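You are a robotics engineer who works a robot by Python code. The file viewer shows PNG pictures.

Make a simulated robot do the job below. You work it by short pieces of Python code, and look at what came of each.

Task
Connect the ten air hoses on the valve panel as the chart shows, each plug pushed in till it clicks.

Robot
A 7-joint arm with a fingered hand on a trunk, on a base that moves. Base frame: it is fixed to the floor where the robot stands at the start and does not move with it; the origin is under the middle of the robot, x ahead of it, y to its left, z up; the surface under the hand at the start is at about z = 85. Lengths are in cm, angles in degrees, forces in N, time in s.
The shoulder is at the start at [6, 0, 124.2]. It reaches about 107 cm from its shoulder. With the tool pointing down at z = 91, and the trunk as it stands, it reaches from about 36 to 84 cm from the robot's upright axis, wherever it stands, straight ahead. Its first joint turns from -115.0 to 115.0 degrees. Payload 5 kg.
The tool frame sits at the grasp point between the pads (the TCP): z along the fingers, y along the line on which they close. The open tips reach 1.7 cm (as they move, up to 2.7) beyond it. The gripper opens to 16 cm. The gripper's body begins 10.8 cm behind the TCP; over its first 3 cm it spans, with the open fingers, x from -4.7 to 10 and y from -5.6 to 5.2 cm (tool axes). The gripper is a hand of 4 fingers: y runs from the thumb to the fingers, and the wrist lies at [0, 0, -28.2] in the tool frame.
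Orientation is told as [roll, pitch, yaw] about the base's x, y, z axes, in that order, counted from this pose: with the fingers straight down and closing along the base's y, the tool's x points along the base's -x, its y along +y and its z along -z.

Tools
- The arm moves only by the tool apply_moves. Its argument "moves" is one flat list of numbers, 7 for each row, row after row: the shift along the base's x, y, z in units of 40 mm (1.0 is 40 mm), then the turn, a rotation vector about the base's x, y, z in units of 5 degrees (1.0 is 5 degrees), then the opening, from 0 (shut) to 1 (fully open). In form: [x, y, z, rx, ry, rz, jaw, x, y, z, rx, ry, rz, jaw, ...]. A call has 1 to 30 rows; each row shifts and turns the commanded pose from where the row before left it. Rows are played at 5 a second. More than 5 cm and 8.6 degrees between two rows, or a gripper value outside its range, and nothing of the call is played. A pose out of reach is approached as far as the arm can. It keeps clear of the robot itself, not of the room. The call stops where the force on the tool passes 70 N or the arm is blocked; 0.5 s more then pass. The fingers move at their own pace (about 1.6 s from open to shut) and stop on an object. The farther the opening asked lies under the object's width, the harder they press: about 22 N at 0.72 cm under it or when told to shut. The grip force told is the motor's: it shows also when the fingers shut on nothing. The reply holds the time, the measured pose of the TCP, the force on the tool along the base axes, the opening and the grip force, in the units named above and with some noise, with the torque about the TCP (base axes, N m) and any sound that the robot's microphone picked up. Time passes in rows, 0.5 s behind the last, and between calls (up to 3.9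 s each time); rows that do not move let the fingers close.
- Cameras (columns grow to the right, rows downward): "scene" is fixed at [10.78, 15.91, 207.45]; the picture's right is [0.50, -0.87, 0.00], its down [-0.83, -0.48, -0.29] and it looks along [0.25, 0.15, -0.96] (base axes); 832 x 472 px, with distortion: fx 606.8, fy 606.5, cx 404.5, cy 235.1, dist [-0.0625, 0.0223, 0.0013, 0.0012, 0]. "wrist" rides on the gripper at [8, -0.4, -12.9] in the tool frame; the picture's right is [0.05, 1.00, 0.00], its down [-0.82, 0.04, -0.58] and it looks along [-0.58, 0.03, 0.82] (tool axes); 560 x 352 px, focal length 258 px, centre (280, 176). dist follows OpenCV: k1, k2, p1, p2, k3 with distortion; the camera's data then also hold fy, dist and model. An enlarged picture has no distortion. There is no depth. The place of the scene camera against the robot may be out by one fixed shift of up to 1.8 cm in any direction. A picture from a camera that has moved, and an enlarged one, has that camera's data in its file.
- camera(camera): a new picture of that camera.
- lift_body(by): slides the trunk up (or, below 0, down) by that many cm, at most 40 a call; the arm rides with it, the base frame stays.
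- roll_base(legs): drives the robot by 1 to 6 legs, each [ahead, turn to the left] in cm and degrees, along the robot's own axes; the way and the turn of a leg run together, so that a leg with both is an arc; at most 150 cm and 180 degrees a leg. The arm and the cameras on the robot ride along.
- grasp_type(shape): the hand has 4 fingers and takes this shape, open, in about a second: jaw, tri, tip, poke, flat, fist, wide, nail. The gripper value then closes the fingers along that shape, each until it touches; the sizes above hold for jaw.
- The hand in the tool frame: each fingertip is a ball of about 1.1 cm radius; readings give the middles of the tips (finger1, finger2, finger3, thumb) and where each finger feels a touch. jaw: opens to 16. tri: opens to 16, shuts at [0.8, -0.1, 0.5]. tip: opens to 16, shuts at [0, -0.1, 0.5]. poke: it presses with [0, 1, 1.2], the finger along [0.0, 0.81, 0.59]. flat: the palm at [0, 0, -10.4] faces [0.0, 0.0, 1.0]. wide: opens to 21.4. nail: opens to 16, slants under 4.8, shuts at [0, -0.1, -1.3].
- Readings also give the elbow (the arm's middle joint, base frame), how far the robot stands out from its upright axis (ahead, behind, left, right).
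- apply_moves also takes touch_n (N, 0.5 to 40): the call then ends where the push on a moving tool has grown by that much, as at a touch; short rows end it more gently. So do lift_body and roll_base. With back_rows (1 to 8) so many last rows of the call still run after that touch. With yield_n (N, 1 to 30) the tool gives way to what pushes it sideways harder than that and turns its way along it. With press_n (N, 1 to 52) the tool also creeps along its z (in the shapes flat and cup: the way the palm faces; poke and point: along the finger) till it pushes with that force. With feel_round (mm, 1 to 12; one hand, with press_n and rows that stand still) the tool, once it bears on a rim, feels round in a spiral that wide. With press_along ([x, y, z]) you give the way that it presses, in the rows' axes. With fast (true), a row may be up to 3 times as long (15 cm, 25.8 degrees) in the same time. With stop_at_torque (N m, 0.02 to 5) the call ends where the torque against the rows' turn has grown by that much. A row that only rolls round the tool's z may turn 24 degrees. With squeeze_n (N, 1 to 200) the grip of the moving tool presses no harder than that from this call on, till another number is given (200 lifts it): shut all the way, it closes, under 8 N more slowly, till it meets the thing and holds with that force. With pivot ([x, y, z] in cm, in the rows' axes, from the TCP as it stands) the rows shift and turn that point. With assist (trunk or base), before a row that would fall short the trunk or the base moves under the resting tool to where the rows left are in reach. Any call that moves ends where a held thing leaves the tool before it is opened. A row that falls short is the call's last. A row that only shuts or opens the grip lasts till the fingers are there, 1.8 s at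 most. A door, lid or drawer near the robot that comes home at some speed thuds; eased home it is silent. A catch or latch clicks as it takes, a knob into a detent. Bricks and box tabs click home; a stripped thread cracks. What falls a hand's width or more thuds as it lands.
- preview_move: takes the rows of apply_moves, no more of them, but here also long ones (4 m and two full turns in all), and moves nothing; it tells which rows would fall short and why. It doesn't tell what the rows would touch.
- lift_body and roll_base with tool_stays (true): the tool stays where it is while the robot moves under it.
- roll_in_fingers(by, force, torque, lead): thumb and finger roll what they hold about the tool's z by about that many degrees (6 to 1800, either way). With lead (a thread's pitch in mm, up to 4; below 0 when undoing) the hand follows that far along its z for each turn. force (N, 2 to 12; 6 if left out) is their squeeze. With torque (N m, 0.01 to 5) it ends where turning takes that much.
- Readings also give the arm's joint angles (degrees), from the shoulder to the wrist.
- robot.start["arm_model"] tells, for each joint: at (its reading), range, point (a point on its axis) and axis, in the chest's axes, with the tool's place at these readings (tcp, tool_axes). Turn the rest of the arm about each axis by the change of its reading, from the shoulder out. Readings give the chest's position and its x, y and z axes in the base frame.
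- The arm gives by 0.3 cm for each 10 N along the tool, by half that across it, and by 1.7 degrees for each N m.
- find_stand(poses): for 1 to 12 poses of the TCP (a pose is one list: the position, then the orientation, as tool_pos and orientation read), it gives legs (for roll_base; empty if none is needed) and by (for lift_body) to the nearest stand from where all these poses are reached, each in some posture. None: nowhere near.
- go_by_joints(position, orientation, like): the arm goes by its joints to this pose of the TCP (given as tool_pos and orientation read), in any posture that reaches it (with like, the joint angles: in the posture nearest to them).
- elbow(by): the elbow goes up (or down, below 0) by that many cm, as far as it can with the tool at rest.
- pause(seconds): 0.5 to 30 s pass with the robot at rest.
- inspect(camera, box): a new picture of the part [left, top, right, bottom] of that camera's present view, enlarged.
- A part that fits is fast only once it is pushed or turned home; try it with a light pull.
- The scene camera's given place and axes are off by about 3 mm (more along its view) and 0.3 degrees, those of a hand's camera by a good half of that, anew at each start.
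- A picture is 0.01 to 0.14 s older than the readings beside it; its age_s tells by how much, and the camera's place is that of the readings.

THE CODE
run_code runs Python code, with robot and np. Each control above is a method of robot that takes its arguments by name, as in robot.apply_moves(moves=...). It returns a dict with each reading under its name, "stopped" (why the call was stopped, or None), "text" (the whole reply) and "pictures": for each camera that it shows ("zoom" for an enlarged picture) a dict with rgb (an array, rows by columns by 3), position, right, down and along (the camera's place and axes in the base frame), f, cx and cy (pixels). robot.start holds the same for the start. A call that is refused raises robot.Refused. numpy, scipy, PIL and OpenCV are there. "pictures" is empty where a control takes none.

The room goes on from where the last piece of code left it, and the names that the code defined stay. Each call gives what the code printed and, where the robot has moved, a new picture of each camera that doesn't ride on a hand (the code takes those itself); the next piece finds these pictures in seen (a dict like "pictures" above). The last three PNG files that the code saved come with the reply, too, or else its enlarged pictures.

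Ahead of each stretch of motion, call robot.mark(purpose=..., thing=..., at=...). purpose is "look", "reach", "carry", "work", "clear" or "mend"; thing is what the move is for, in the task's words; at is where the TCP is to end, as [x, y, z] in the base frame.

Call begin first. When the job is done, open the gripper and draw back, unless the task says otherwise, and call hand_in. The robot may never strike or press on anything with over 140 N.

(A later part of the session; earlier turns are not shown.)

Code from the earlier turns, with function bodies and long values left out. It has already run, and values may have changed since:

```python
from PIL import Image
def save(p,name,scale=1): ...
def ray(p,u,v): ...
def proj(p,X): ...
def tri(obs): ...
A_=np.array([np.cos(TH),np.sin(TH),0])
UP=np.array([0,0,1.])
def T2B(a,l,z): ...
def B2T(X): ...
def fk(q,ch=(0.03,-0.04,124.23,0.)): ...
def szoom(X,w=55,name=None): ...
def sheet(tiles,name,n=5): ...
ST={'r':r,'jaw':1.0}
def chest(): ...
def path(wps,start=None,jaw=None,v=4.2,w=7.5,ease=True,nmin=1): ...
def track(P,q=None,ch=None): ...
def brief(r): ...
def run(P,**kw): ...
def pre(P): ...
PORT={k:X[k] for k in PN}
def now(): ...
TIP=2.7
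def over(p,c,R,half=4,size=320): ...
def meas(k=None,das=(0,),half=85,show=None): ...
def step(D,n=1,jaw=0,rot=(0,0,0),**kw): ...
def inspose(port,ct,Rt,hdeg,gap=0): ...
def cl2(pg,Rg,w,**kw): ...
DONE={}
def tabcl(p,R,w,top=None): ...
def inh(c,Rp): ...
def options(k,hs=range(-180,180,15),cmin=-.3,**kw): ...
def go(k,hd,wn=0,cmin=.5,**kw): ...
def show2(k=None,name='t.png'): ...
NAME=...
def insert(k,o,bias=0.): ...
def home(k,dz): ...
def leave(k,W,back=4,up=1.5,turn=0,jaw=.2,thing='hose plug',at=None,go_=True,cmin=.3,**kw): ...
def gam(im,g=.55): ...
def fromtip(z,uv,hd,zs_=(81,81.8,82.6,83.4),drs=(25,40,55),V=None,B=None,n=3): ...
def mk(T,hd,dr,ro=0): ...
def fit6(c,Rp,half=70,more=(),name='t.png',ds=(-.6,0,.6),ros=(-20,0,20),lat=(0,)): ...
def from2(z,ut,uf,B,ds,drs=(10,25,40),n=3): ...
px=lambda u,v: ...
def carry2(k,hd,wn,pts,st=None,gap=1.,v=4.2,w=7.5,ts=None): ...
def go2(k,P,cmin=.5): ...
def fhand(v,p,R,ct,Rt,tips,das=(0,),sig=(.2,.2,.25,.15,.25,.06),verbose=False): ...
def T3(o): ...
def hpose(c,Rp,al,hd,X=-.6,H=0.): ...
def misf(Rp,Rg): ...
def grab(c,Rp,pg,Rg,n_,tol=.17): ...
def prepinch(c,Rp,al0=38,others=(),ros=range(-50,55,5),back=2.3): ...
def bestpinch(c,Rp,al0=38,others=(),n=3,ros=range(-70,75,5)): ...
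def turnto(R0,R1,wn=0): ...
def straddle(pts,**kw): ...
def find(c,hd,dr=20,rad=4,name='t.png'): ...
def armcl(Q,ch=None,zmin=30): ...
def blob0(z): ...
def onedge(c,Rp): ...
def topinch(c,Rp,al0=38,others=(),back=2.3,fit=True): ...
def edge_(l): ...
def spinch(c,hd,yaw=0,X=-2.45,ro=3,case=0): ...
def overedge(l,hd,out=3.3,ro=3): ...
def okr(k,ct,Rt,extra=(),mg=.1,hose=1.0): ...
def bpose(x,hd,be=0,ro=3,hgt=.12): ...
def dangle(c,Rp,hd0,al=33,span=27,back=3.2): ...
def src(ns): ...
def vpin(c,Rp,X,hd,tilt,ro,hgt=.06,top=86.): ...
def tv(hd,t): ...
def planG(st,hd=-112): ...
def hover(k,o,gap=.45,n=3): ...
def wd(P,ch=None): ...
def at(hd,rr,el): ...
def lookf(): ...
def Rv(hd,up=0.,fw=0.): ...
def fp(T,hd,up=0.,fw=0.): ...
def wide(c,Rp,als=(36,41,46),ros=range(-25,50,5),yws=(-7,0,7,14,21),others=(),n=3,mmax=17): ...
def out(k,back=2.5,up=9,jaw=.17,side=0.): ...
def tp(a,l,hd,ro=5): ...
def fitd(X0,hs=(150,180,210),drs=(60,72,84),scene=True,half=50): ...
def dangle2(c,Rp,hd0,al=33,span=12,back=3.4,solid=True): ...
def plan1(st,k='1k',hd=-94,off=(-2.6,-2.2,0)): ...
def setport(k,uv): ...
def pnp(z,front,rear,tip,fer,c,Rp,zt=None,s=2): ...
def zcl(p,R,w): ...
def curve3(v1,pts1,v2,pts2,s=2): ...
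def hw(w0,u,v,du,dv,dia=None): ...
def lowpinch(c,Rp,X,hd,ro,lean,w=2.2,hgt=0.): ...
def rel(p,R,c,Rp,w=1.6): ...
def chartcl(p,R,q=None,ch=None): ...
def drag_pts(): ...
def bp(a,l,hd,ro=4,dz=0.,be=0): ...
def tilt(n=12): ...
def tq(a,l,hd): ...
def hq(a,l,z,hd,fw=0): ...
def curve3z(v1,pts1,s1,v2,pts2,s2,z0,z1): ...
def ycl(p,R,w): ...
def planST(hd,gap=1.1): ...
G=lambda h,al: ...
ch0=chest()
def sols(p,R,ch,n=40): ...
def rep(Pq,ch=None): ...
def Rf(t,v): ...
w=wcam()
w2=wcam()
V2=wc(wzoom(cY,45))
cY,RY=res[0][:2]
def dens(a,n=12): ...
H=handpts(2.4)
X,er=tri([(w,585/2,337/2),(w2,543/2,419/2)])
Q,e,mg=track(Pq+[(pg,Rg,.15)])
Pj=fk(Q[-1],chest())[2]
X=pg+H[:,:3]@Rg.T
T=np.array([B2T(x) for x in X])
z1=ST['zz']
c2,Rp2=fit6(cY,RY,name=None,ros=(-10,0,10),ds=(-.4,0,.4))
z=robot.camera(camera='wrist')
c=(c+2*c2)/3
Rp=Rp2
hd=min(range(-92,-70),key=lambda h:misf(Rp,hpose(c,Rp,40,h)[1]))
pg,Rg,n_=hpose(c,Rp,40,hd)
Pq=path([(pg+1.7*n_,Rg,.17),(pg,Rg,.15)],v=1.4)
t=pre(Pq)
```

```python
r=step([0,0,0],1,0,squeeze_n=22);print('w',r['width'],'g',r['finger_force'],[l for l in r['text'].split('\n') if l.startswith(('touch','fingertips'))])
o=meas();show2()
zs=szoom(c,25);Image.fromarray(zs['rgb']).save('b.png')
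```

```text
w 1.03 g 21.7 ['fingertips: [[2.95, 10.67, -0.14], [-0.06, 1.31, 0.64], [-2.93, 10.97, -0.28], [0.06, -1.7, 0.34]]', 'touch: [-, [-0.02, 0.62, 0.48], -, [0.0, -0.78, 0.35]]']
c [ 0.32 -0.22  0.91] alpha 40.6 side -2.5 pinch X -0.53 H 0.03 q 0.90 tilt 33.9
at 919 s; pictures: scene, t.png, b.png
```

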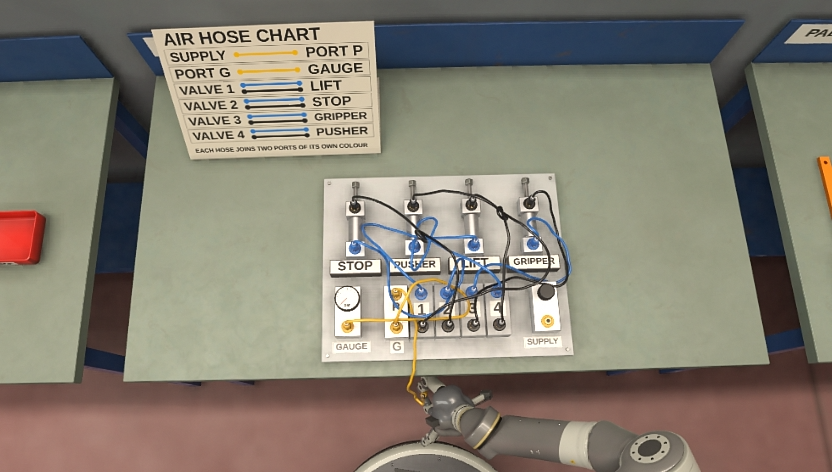

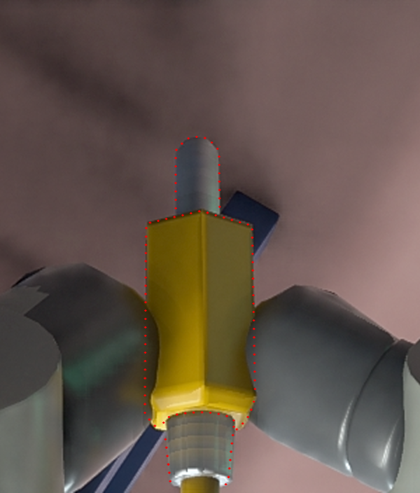

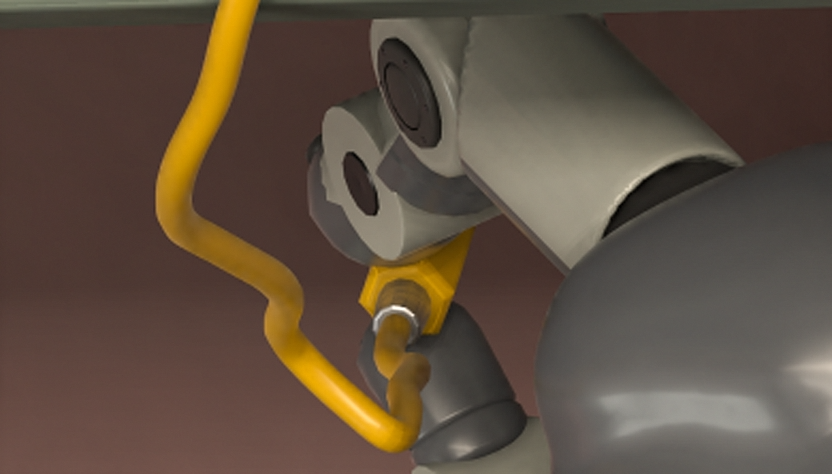

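```python
ct,Rt=ST['ct'],ST['Rt'];print(okr('SU',ct,Rt))
pi,Ri=inspose('SU',ct,Rt,-108,1.1);p,R=now();f=turnto(R,Ri,0)
p1=T2B(16.5,-9,63.5)
P1=path([(T2B(18.5,-1,58),f(.1),0),(p1,f(.4),0)],jaw=0,v=2.6,w=5);print(len(P1),pre(P1))
E_=T2B(24.8,7,85)
print([round(np.linalg.norm(a[0]+a[1]@(ct-2.1*Rt[:,0])-E_),1) for a in P1],[round(tabcl(a[0],a[1],1.2),1) for a in P1])
print([round(tabcl(p1+d*UP,f(.4),1.2),1) for d in range(0,26,4)])
P2=path([(T2B(19,-14,95),f(.65),0),(T2B(28,-19,99),f(.9),0),(pi+2.5*UP,Ri,0),(pi,Ri,0)],start=(p1+24*UP,f(.4)),jaw=0,v=3,w=6)
Q,e,mg=track(P1);Q2,e,mg=track(P2,q=Q[-1],ch=ch0);print(Q[-1].round(),Q2[::3].round(),e,mg.round(),wd(P2,ch0),[round(tabcl(a[0],a[1],1.2),1) for a in P2],[cl2(a[0],a[1],1.2)[0][0] for a in P2])
```

```text
-145..100
turn -40
9 every row is in reach
[np.float64(29.7), np.float64(29.3), np.float64(28.6), np.float64(28.0), np.float64(27.5), np.float64(27.2), np.float64(27.0), np.float64(26.9), np.float64(26.9)] [np.float64(-1.7), np.float64(-1.5), np.float64(-0.1), np.float64(1.0), np.float64(2.0), np.float64(2.6), np.float64(2.9), np.float64(3.0), np.float64(3.0)]
[np.float64(3.0), np.float64(3.0), np.float64(3.0), np.float64(3.0), np.float64(3.1), np.float64(3.9), np.float64(5.8)]
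[ 70.  74.  27. 123.   4.  10. 103.] [[ 70.  71.  27. 123.   6.  13. 102.]
 [ 64.  59.  24. 118.  14.  33. 102.]
 [ 51.  57.  16. 105.  16.  52. 108.]
 [ 41.  65.   9.  88.  19.  62. 112.]] 0.017093166430884734 [ 42.  75. 120.  24. 144. 102.  60.] [44, 44, 44, 45, 47, 49, 51, 54, 57, 60, 62, 62] [np.float64(5.8), np.float64(6.2), np.float64(7.3), np.float64(8.4), np.float64(9.4), np.float64(10.3), np.float64(11.4), np.float64(12.0), np.float64(11.7), np.float64(10.5), np.float64(8.4), np.float64(6.9)] [5.9, 6.3, 7.3, 8.5, 9.4, 9.5, 8.4, 8.1, 7.1, 6.2, 3.6, 2.6]
at 919 s; pictures: scene
```

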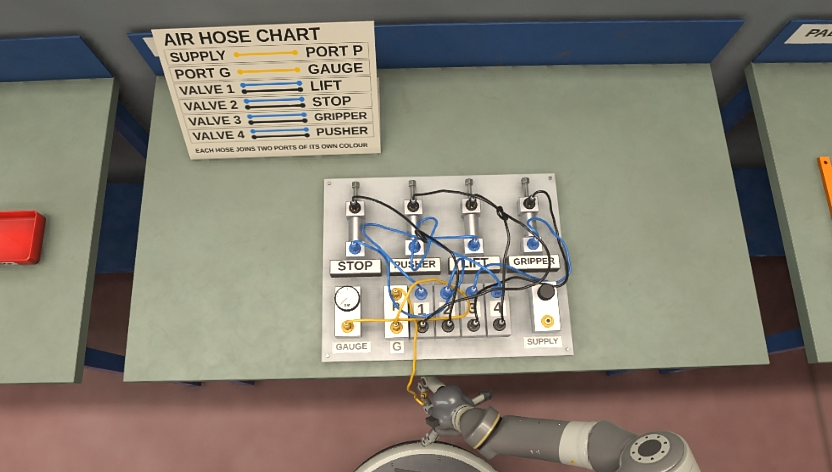

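```python
robot.mark(purpose='carry',thing='yellow hose plug to port '+NAME['SU'],at=pi.tolist())
r=run(P1)
if not r['stopped'] and np.linalg.norm(r['force'])<3:
    r=robot.lift_body(by=23.5);ST['r']=r;brief(r)
o=meas();show2()
z=robot.camera(camera='wrist');Image.fromarray(z['pictures']['wrist']['rgb']).resize((1120,704)).save('c.png')
z=robot.inspect(camera='scene',box=[370,270,590,430]);Image.fromarray(z['pictures']['zoom']['rgb']).save('b.png')
```

```text
t 920.7 T [16.37 -8.83 63.6 ] o [-18.7, -29.8, 128.4] F [-0.5, 0.4, 0.0] M [-0.01, 0.02, -0.02] w 1.03 g 21.8 q [ 71  74  28 124 -11  10 118] stop: None
   | touch: [-, [0.01, 0.67, 0.44], -, [-0.02, -0.85, 0.4]]
   | joints allow a turn about the tool's z of: [140.0, -340.0]
t 924.3 T [16.39 -8.81 87.07] o [-18.7, -29.7, 128.5] F [-0.1, 0.6, -0.2] M [0.0, 0.01, 0.0] w 1.03 g 21.5 q [ 72  75  29 123 -17  10 124] stop: None
   | touch: [-, [0.03, 0.58, 0.51], -, [0.03, -0.86, 0.39]]
c [ 0.36 -0.22  0.85] alpha 40.5 side -2.8 pinch X -0.50 H -0.04 q 0.92 tilt 21.1
at 924 s; pictures: scene, t.png, c.png, b.png
```

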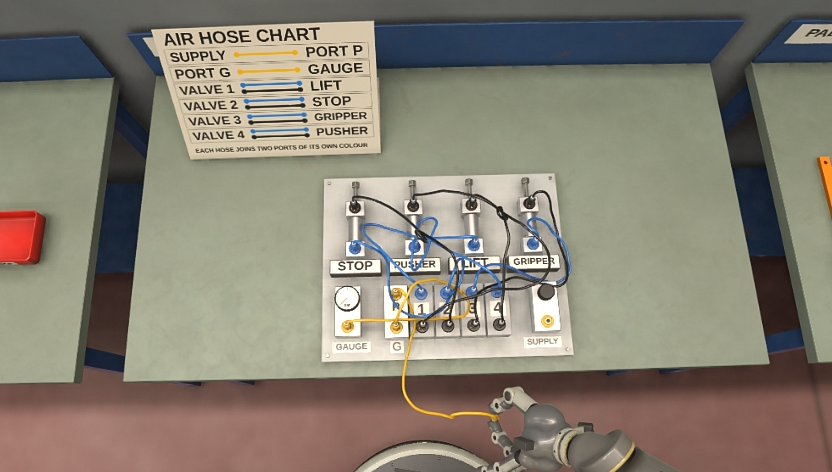

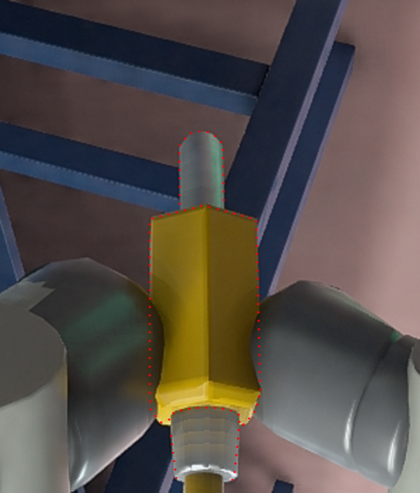

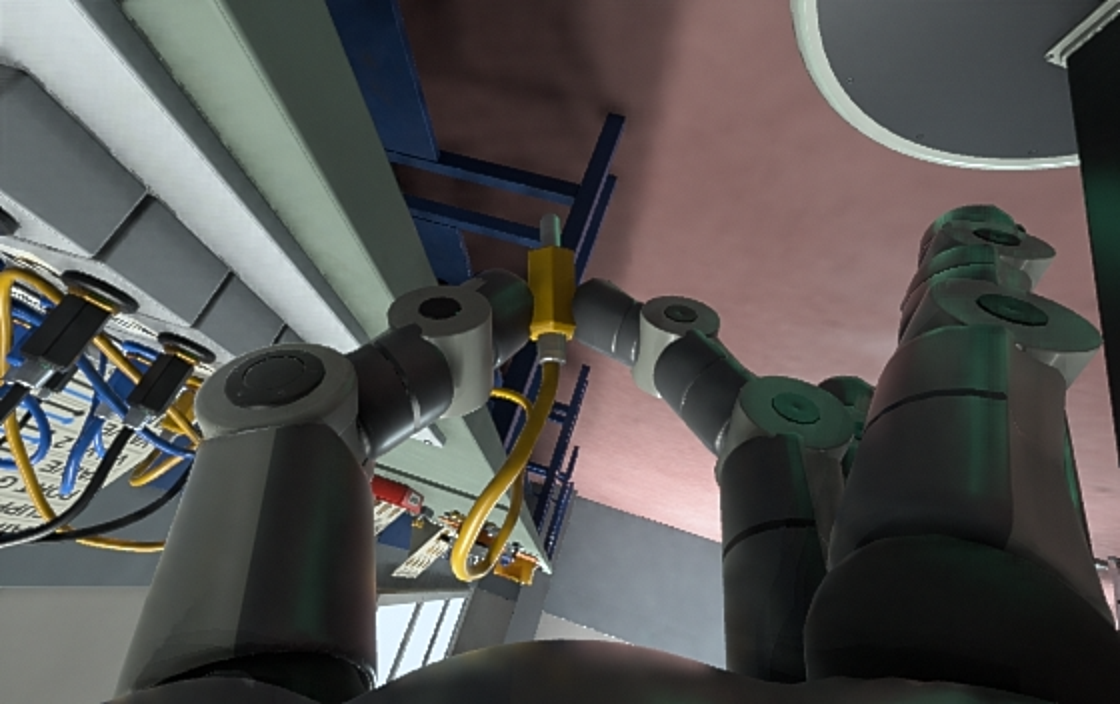

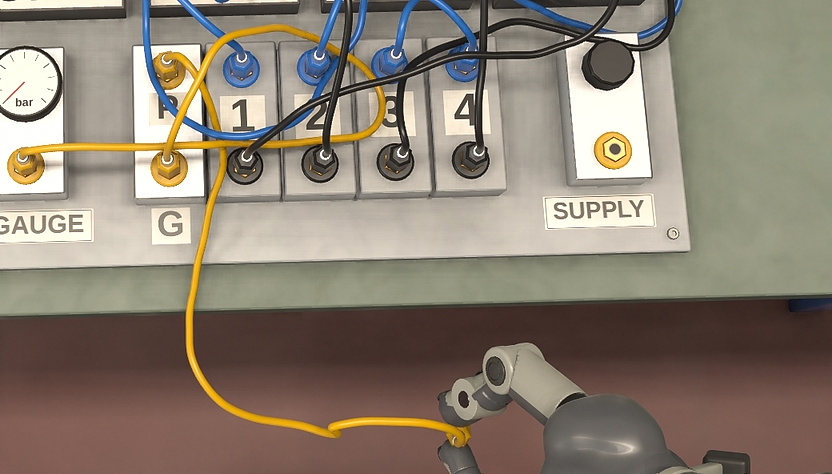

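```python
ct,Rt=ST['ct'],ST['Rt'];pi,Ri=inspose('SU',ct,Rt,-108,1.1);p,R=now();f=turnto(R,Ri,0)
P2=path([(T2B(19,-14,95.5),f(.4),0),(T2B(28,-19.3,99.5),f(.85),0),(pi+2.5*UP,Ri,0),(pi,Ri,0)],jaw=0,v=3,w=6)
t=pre(P2);print(len(P2),t,min(cl2(a[0],a[1],1.2)[0][0] for a in P2))
if t.startswith('every'):
    robot.mark(purpose='carry',thing='yellow hose plug to port '+NAME['SU'],at=pi.tolist())
    r=run(P2);o=meas('SU');show2('SU')
    z=robot.camera(camera='wrist');Image.fromarray(z['pictures']['wrist']['rgb']).resize((1120,704)).save('c.png')
    z=robot.inspect(camera='scene',box=[380,250,620,410]);Image.fromarray(z['pictures']['zoom']['rgb']).save('b.png')
```

```text
turn -25
13 every row is in reach 2.5
t 927.3 T [ 34.11 -19.83  94.85] o [3.6, -40.4, 97.5] F [0.1, 0.6, -0.1] M [0.0, 0.01, 0.02] w 1.03 g 22.3 q [ 56  72  32  88  -9  54 135] stop: None
   | touch: [-, [0.02, 0.62, 0.53], -, [-0.01, -0.79, 0.34]]
   | joints allow a turn about the tool's z of: [120.0, -340.0]
c [ 0.32 -0.23  0.95] alpha 41.4 side -2.5 pinch X -0.56 H 0.06 q 0.87 tilt 0.7  | tip-port [-0.03  0.21  1.22] portshift [ 0.16 -0.03  0.1 ] 0.97
at 927 s; pictures: scene, t.png, c.png, b.png
```

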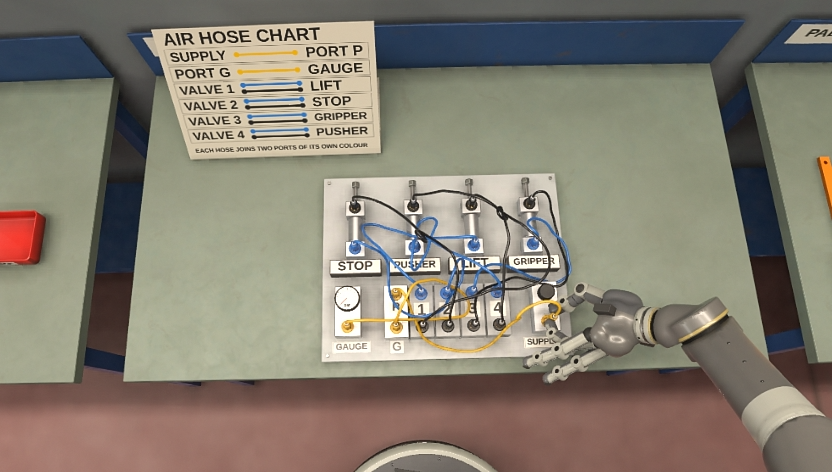

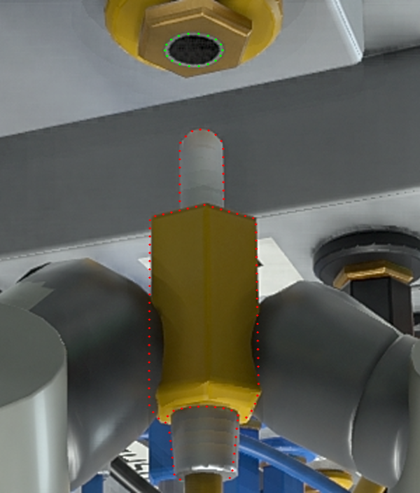

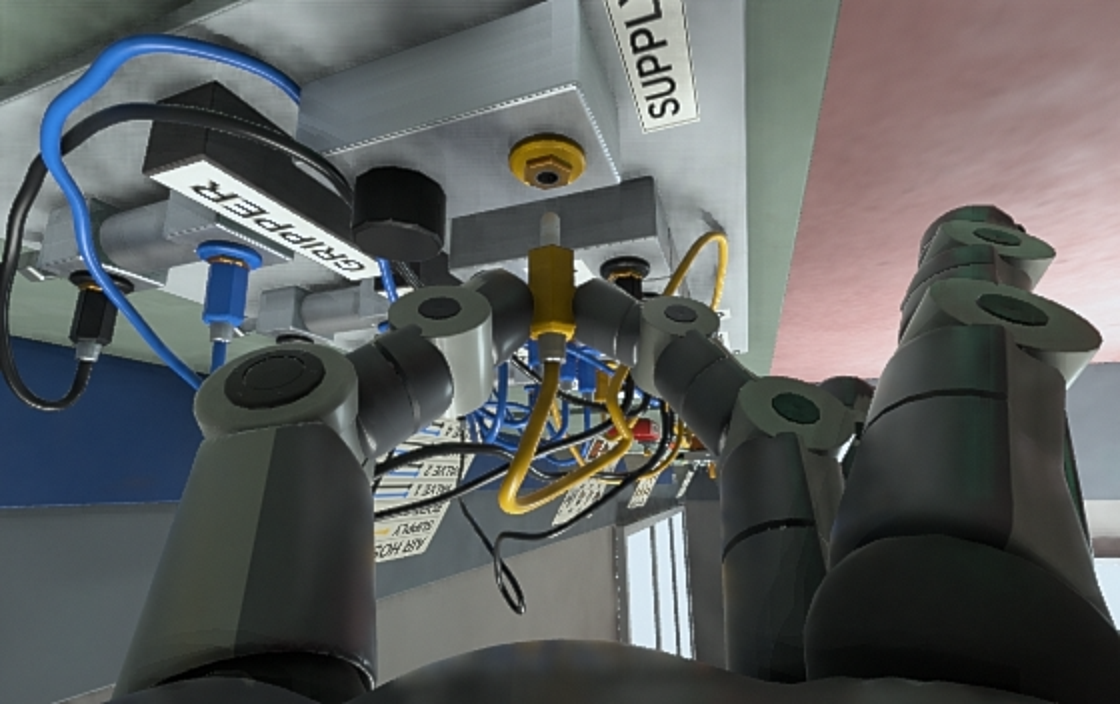

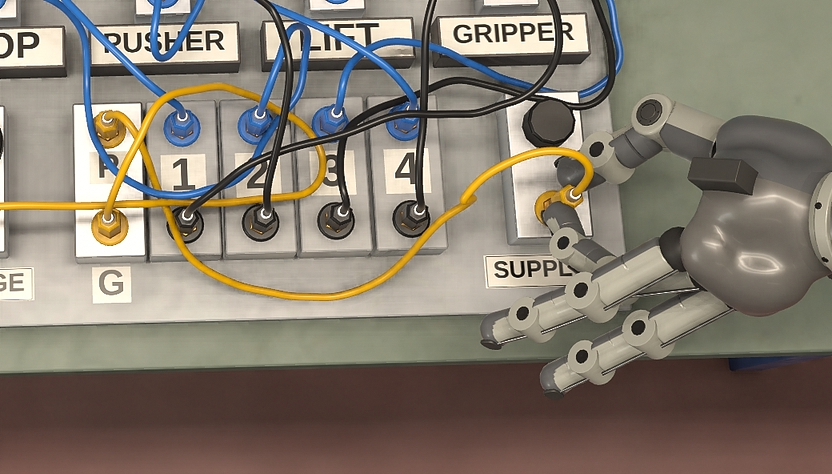

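```python
robot.mark(purpose='carry',thing='yellow hose plug to port '+NAME['SU'],at=(o[0]-[0,0,.8]).tolist())
o=hover('SU',o);show2('SU')
```

```text
t 928.1 T [ 34.05 -19.97  93.98] o [4.0, -40.9, 97.2] F [-0.4, -0.7, -0.6] M [0.02, 0.01, 0.0] w 1.03 g 22.0 q [ 56  74  31  86  -9  55 134] stop: None
   | touch: [-, [0.0, 0.57, 0.51], -, [-0.02, -0.77, 0.43]]
   | joints allow a turn about the tool's z of: [120.0, -340.0]
c [ 0.31 -0.23  0.97] alpha 41.7 side -2.5 pinch X -0.57 H 0.09 q 0.91 tilt 0.8  | tip-port [-0.03  0.02  0.39] portshift [-0.01 -0.02 -0.08] 0.94
at 928 s; pictures: scene, t.png
```

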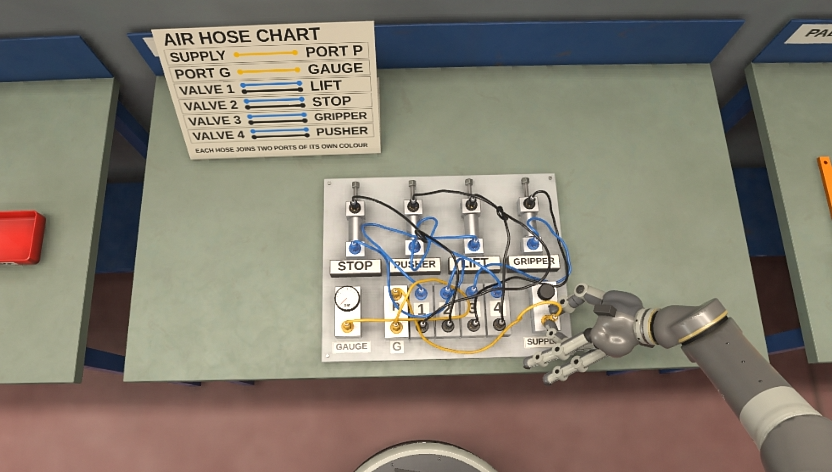

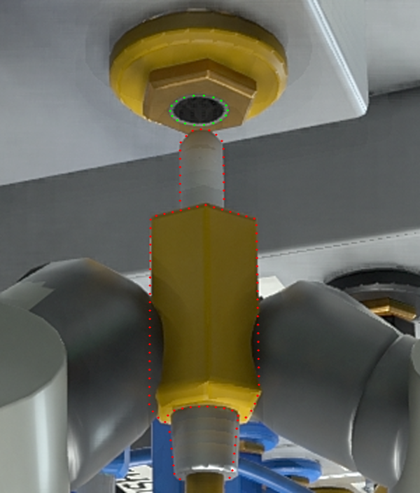

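```python
print(insert('SU',o,0.))
```

```text
enter depth 0.34 F [-0.9, -0.1, 3.9] None
c [ 0.32 -0.21  0.9 ] alpha 39.4 side -2.1 pinch X -0.52 H 0.01 q 0.96 tilt 1.9  | tip-port [ 0.02  0.12 -0.48] portshift [ 0.2  -0.06  0.03] 0.55
False
at 929 s; pictures: scene, t.png
```

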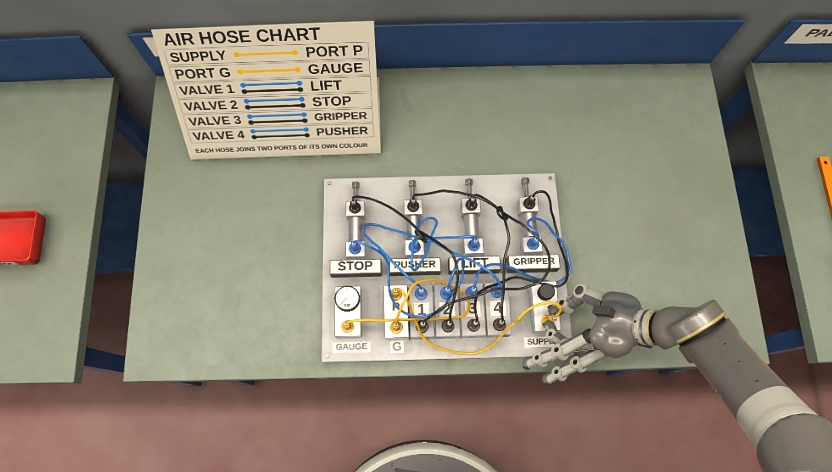

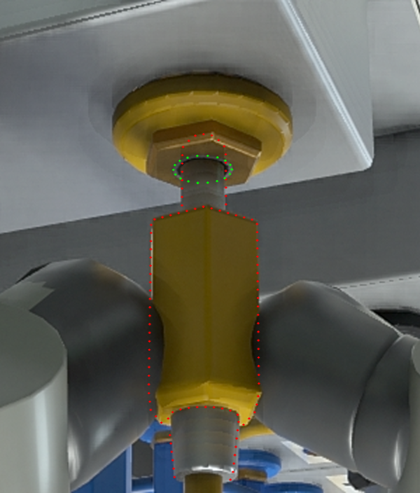

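```python
robot.mark(purpose='work',thing='hose plug into port '+NAME['SU'],at=(now()[0]-[0,0,1.2]).tolist())
print(home('SU',1.5))
z=robot.inspect(camera='scene',box=[480,260,640,400]);Image.fromarray(z['pictures']['zoom']['rgb']).save('b.png')
```

```text
push F [-1.1, 1.8, 16.1] snap True None ['heard: snap']
pull F [0.1, 2.2, -3.9]
c [ 0.35 -0.22  0.92] alpha 41.3 side -1.7 pinch X -0.52 H 0.11 q 0.73 tilt 1.1  | tip-port [-0.02  0.04 -1.48] portshift [-0.01 -0.   -0.01] 0.00
True
at 931 s; pictures: scene, t.png, b.png
```

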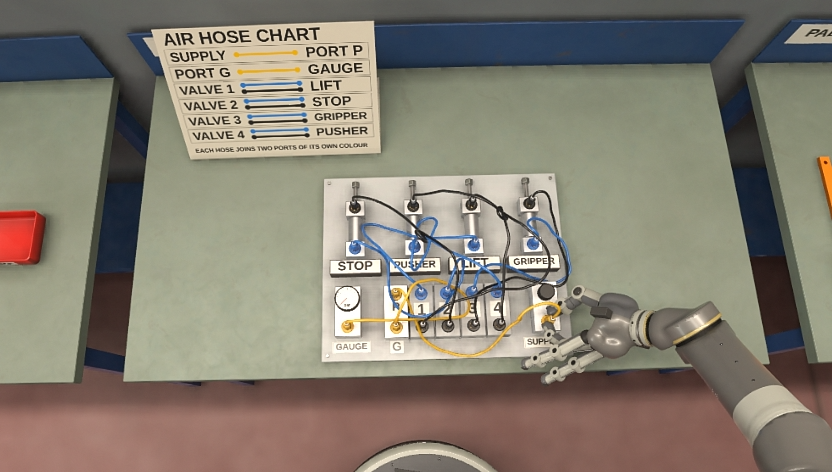

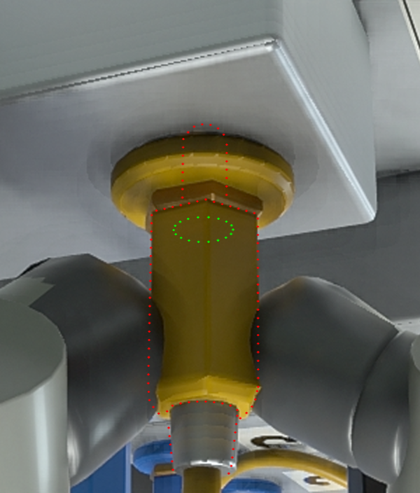

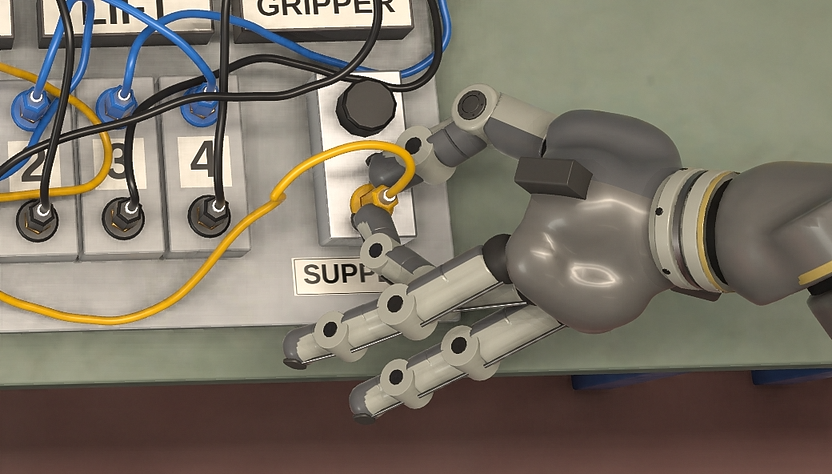

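```python
p,R=now();h=-R[:,2]*[1,1,0];h/=np.linalg.norm(h)
pe=T2B(25,-35,103)
Pq=path([(p+3*h+1.0*UP,R,.17),(p+7*h+3.5*UP,R,.2),(pe,R,.6)],jaw=.17,v=2.5);t=pre(Pq);print(t,[round(tabcl(a[0],a[1],16*a[2]),1) for a in Pq],[cl2(a[0],a[1],16*a[2])[0][0] for a in Pq[2:]])
if t.startswith('every'):
    robot.mark(purpose='clear',thing='hose plug in port '+NAME['SU'],at=pe.tolist());step([0,0,-.1],1,.17)
    r=run(Pq,touch_n=7)
    z=robot.camera(camera='wrist');Image.fromarray(z['pictures']['wrist']['rgb']).resize((1120,704)).save('c.png')
    z=robot.inspect(camera='scene',box=[310,170,590,370]);Image.fromarray(z['pictures']['zoom']['rgb']).save('b.png')
```

```text
every row is in reach [np.float64(5.1), np.float64(5.4), np.float64(6.2), np.float64(7.4), np.float64(8.7), np.float64(10.0), np.float64(11.3), np.float64(12.6), np.float64(13.9), np.float64(15.2), np.float64(15.8)] [2.1, 3.7, 5.5, 7.4, 9.4, 11.5, 13.6, 15.2, 15.8]
t 940.6 T [ 25.06 -34.95 103.12] o [3.4, -40.7, 97.4] F [-0.5, 0.4, 0.3] M [-0.01, 0.04, -0.04] w 9.39 g 0.1 q [ 68  66  29  79 -18  78 120] stop: None
   | joints allow a turn about the tool's z of: [140.0, -310.0]
at 941 s; pictures: scene, c.png, b.png
```

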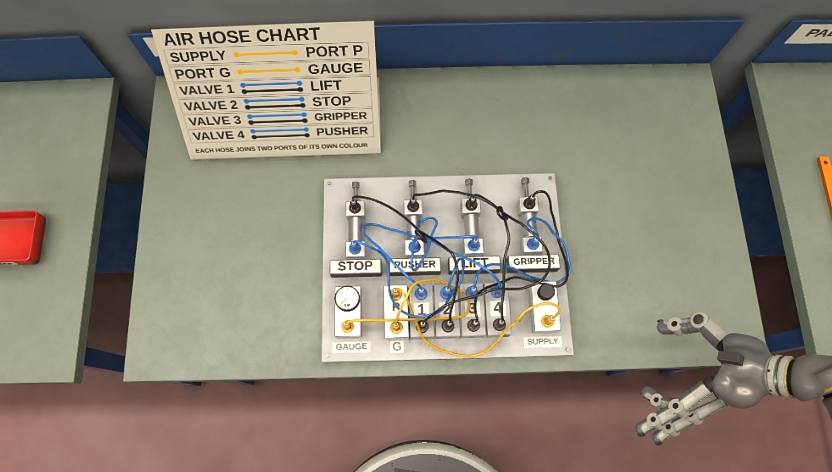

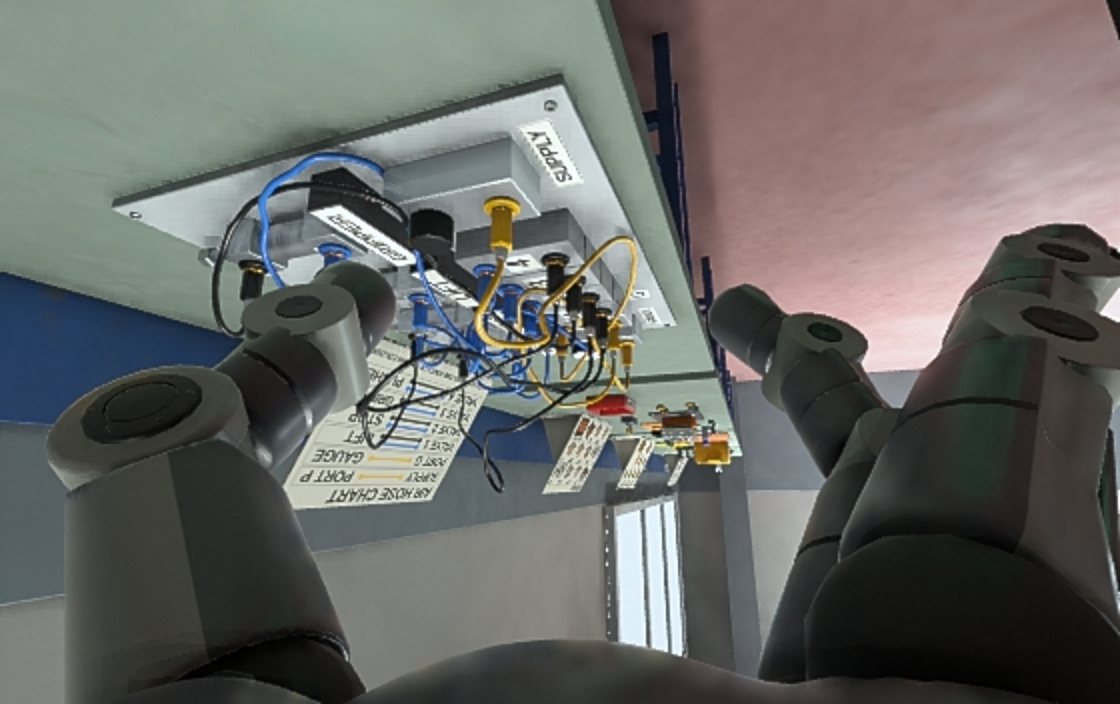

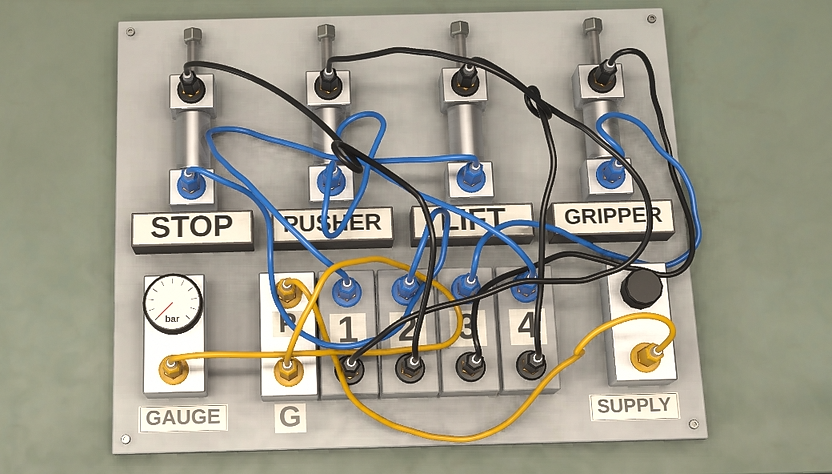

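```python
from PIL import ImageDraw
keys='STk PUk LIk GRk STb PUb LIb GRb P 1b 2b 3b 4b GA G 1k 2k 3k 4k SU'.split()
ims=[]
for k in keys:
    cs=PORT[k]+(TIP-1.5)*UP
    z=szoom(cs,20);im=Image.fromarray(z['rgb']);d=ImageDraw.Draw(im)
    for X,rr,col in ((cs+2.1*UP,.36,'red'),(PORT[k],1.3,'lime')):
        for t in np.radians(np.arange(0,360,20)):
            u,v=proj(z,X+rr*np.array([np.cos(t),np.sin(t),0]));d.ellipse([u-1.5,v-1.5,u+1.5,v+1.5],fill=col)
    u,v=proj(z,cs);im=im.crop((int(u-170),int(v-170),int(u+170),int(v+170))).resize((240,240));ImageDraw.Draw(im).text((4,4),k,fill='red');ims.append(im)
S=Image.new('RGB',(1200,960))
for i,im in enumerate(ims): S.paste(im,(240*(i%5),240*(i//5)))
S.save('a.png')
# mosaic of the whole panel
tiles=[[robot.inspect(camera='scene',box=[x,y,x+132,y+75])['pictures']['zoom']['rgb'] for x in (320,452)] for y in (170,245,320)]
M=np.vstack([np.hstack([t[:472,:832] for t in row]) for row in tiles]);Image.fromarray(M[:1150]).save('b.png')
z=robot.inspect(camera='scene',box=[140,10,400,165]);Image.fromarray(z['pictures']['zoom']['rgb']).save('c.png');print(TIP)
```

```text
2.7
at 941 s; pictures: a.png, b.png, c.png
```

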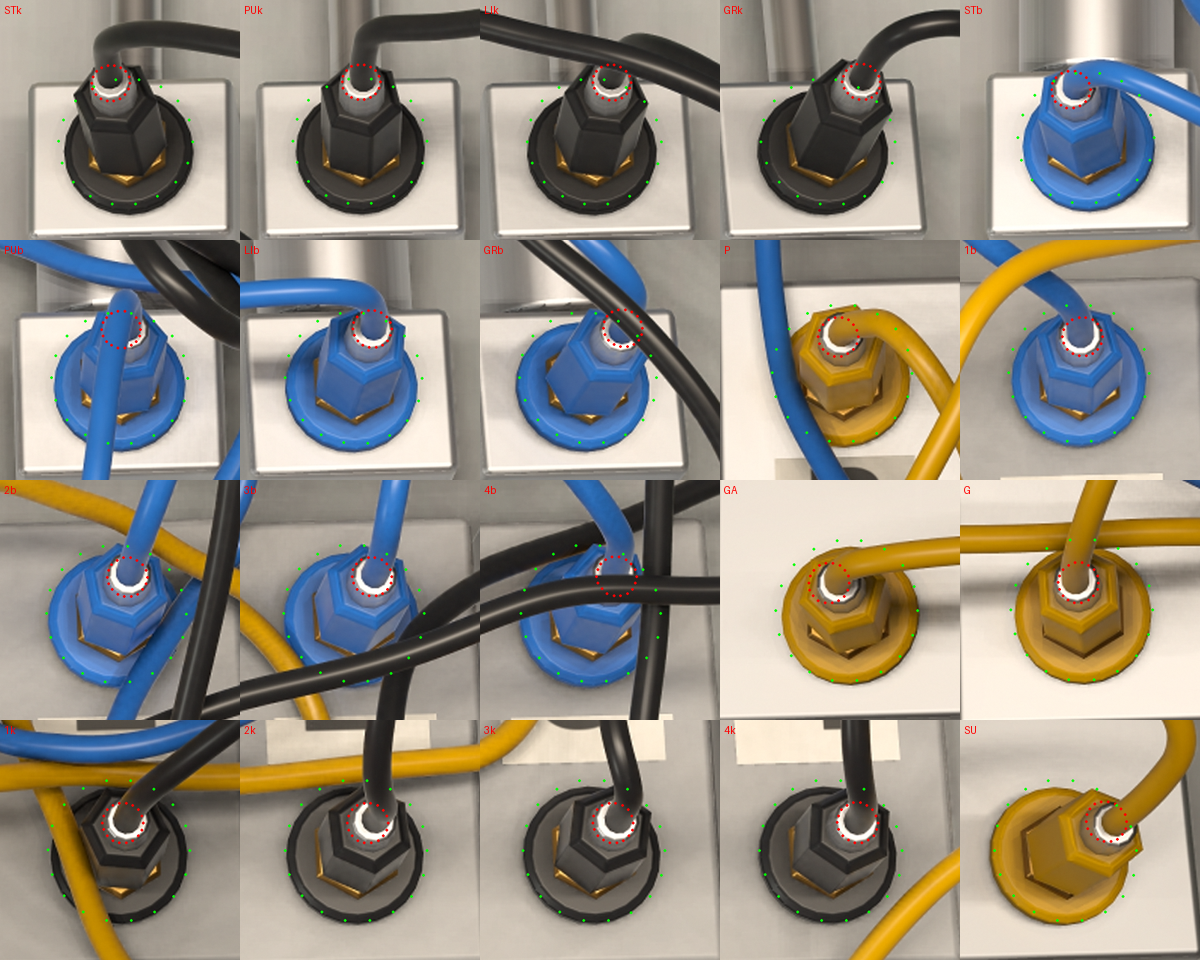

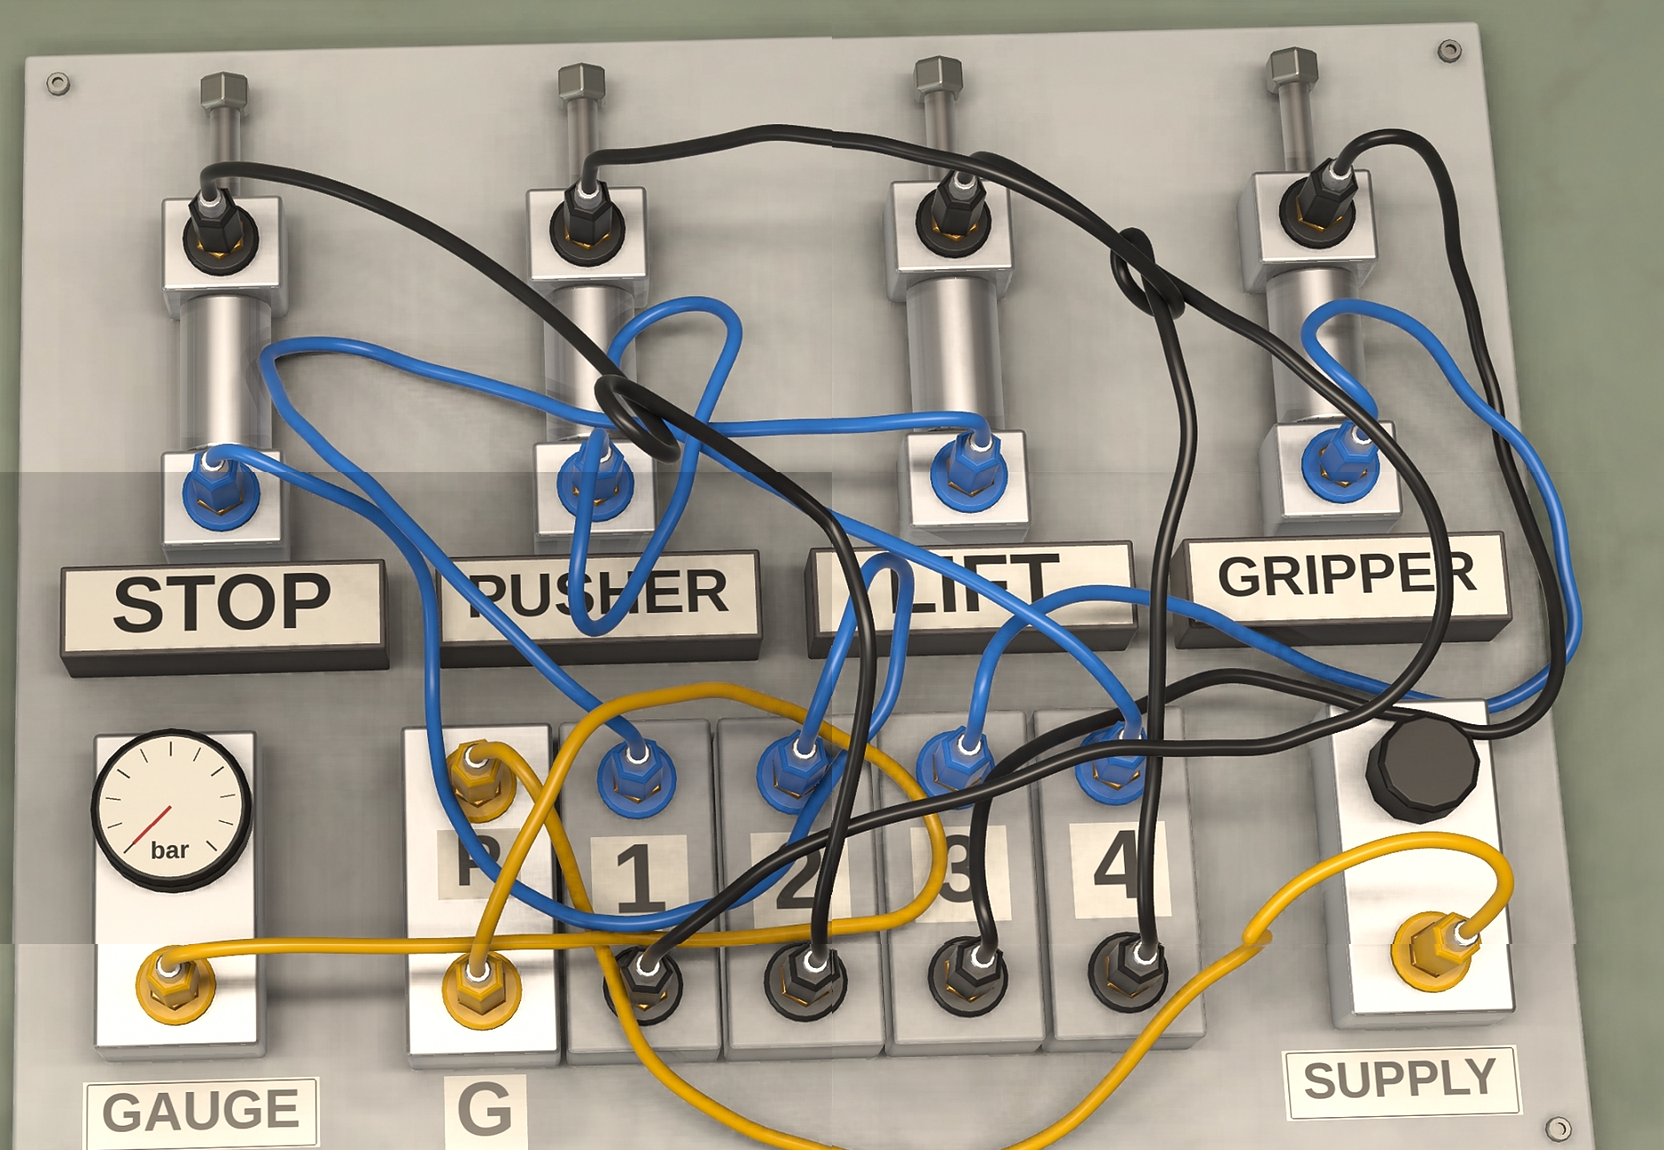

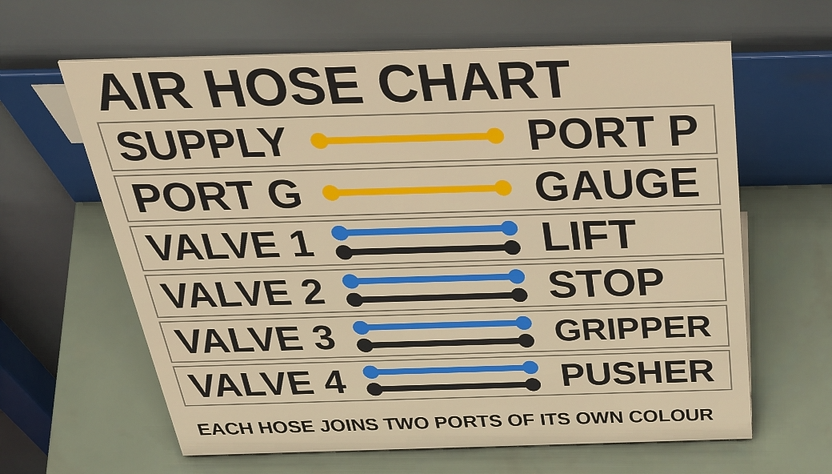

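```python
z=robot.inspect(camera='scene',box=[455,183,535,228])['pictures']['zoom'];Image.fromarray(z['rgb']).resize((1248,708),Image.LANCZOS).save('a.png');save(gam(Image.open('a.png'),.55),'a.png')
z=robot.inspect(camera='scene',box=[486,200,516,226])['pictures']['zoom'];save(gam(Image.fromarray(z['rgb']),.5),'b.png')
z=robot.inspect(camera='wrist',box=[160,150,290,240])['pictures']['zoom'];save(gam(Image.fromarray(z['rgb']).resize((z['rgb'].shape[1]*2,z['rgb'].shape[0]*2),Image.LANCZOS),.6),'c.png')
```

```text
Traceback (most recent call last):
  File "code470", line 1, in <module>
    z=robot.inspect(camera='scene',box=[455,183,535,228])['pictures']['zoom'];Image.fromarray(z['rgb']).resize((1248,708),Image.LANCZOS).save('a.png');save(gam(Image.open('a.png'),.55),'a.png')
                                                                                                                                                            ~~~^^^^^^^^^^^^^^^^^^^^^^^^^
  File "code113", line 3, in gam
    def gam(im,g=.55): return (255*(im/255.)**g).astype(np.uint8)
                                    ~~^~~~~
TypeError: unsupported operand type(s) for /: 'PngImageFile' and 'float'
at 941 s; pictures: a.png
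```

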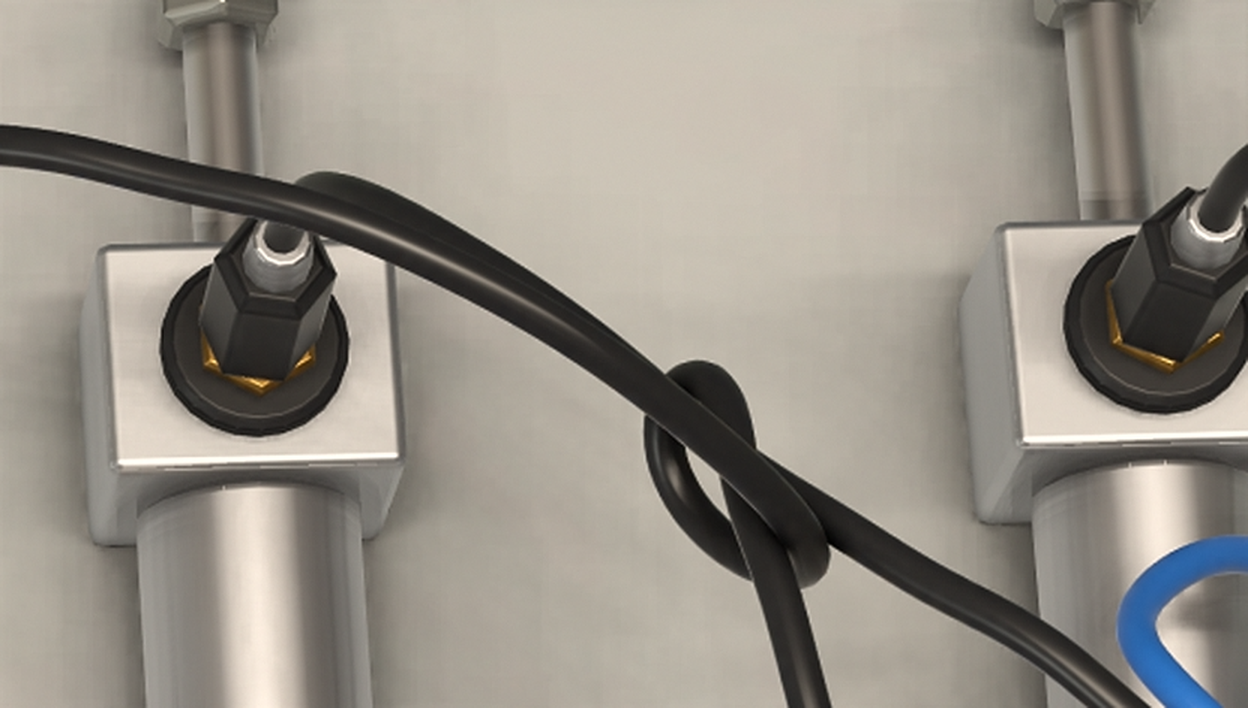

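```python
a=robot.start['pictures']['scene']['rgb'];b=robot.camera(camera='scene')['pictures']['scene']['rgb']
d=np.abs(a.astype(int)-b.astype(int)).max(2)
Image.fromarray(np.vstack([a,b,np.repeat(np.clip(d*3,0,255).astype(np.uint8)[...,None],3,2)])).save('a.png')
print(len(DONE),sorted(DONE))
```

```text
20 ['1b', '1k', '2b', '2k', '3b', '3k', '4b', '4k', 'G', 'GA', 'GRb', 'GRk', 'LIb', 'LIk', 'P', 'PUb', 'PUk', 'STb', 'STk', 'SU']
at 941 s; pictures: a.png
```

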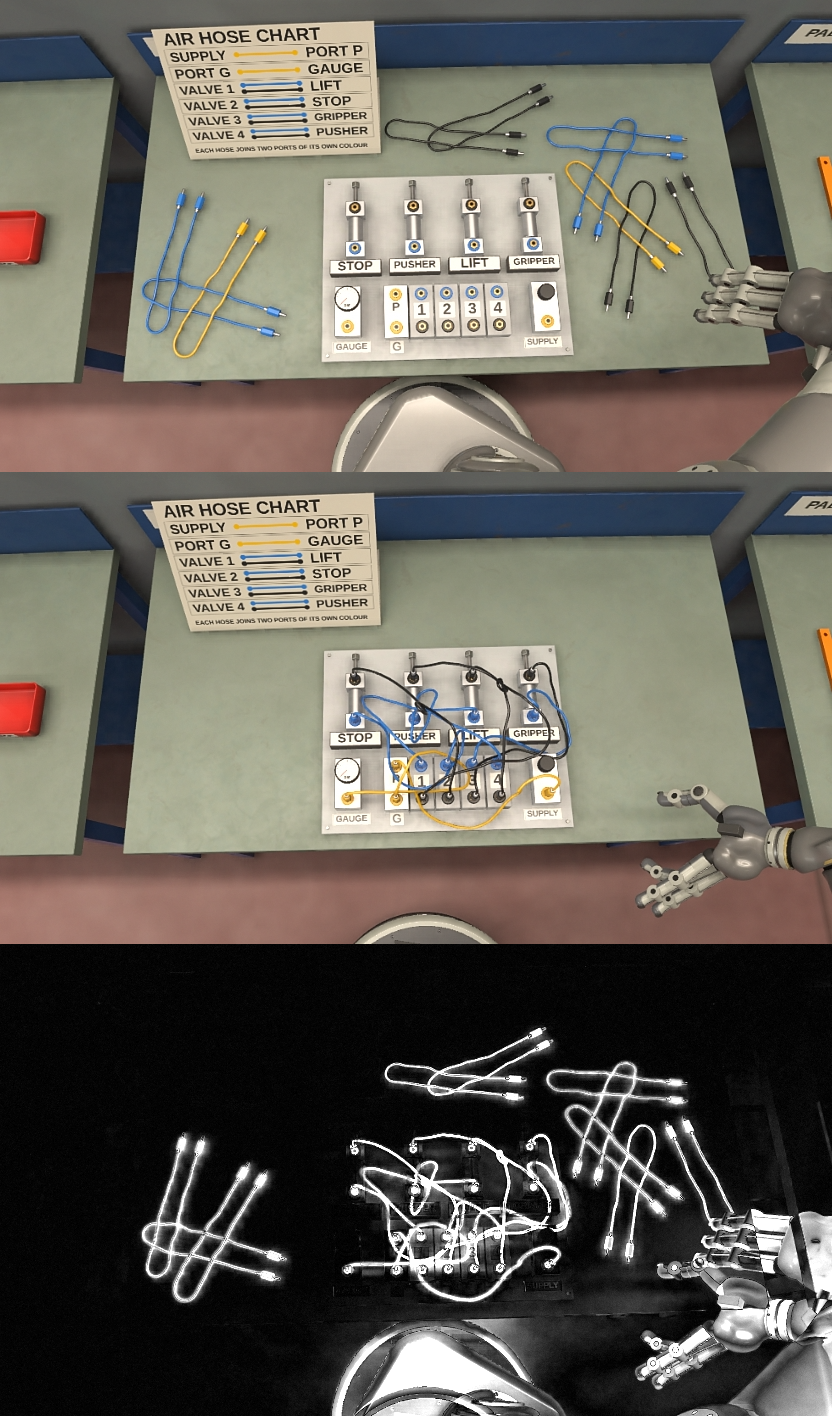

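Request:
hand_in()

```text
Handed in.
```

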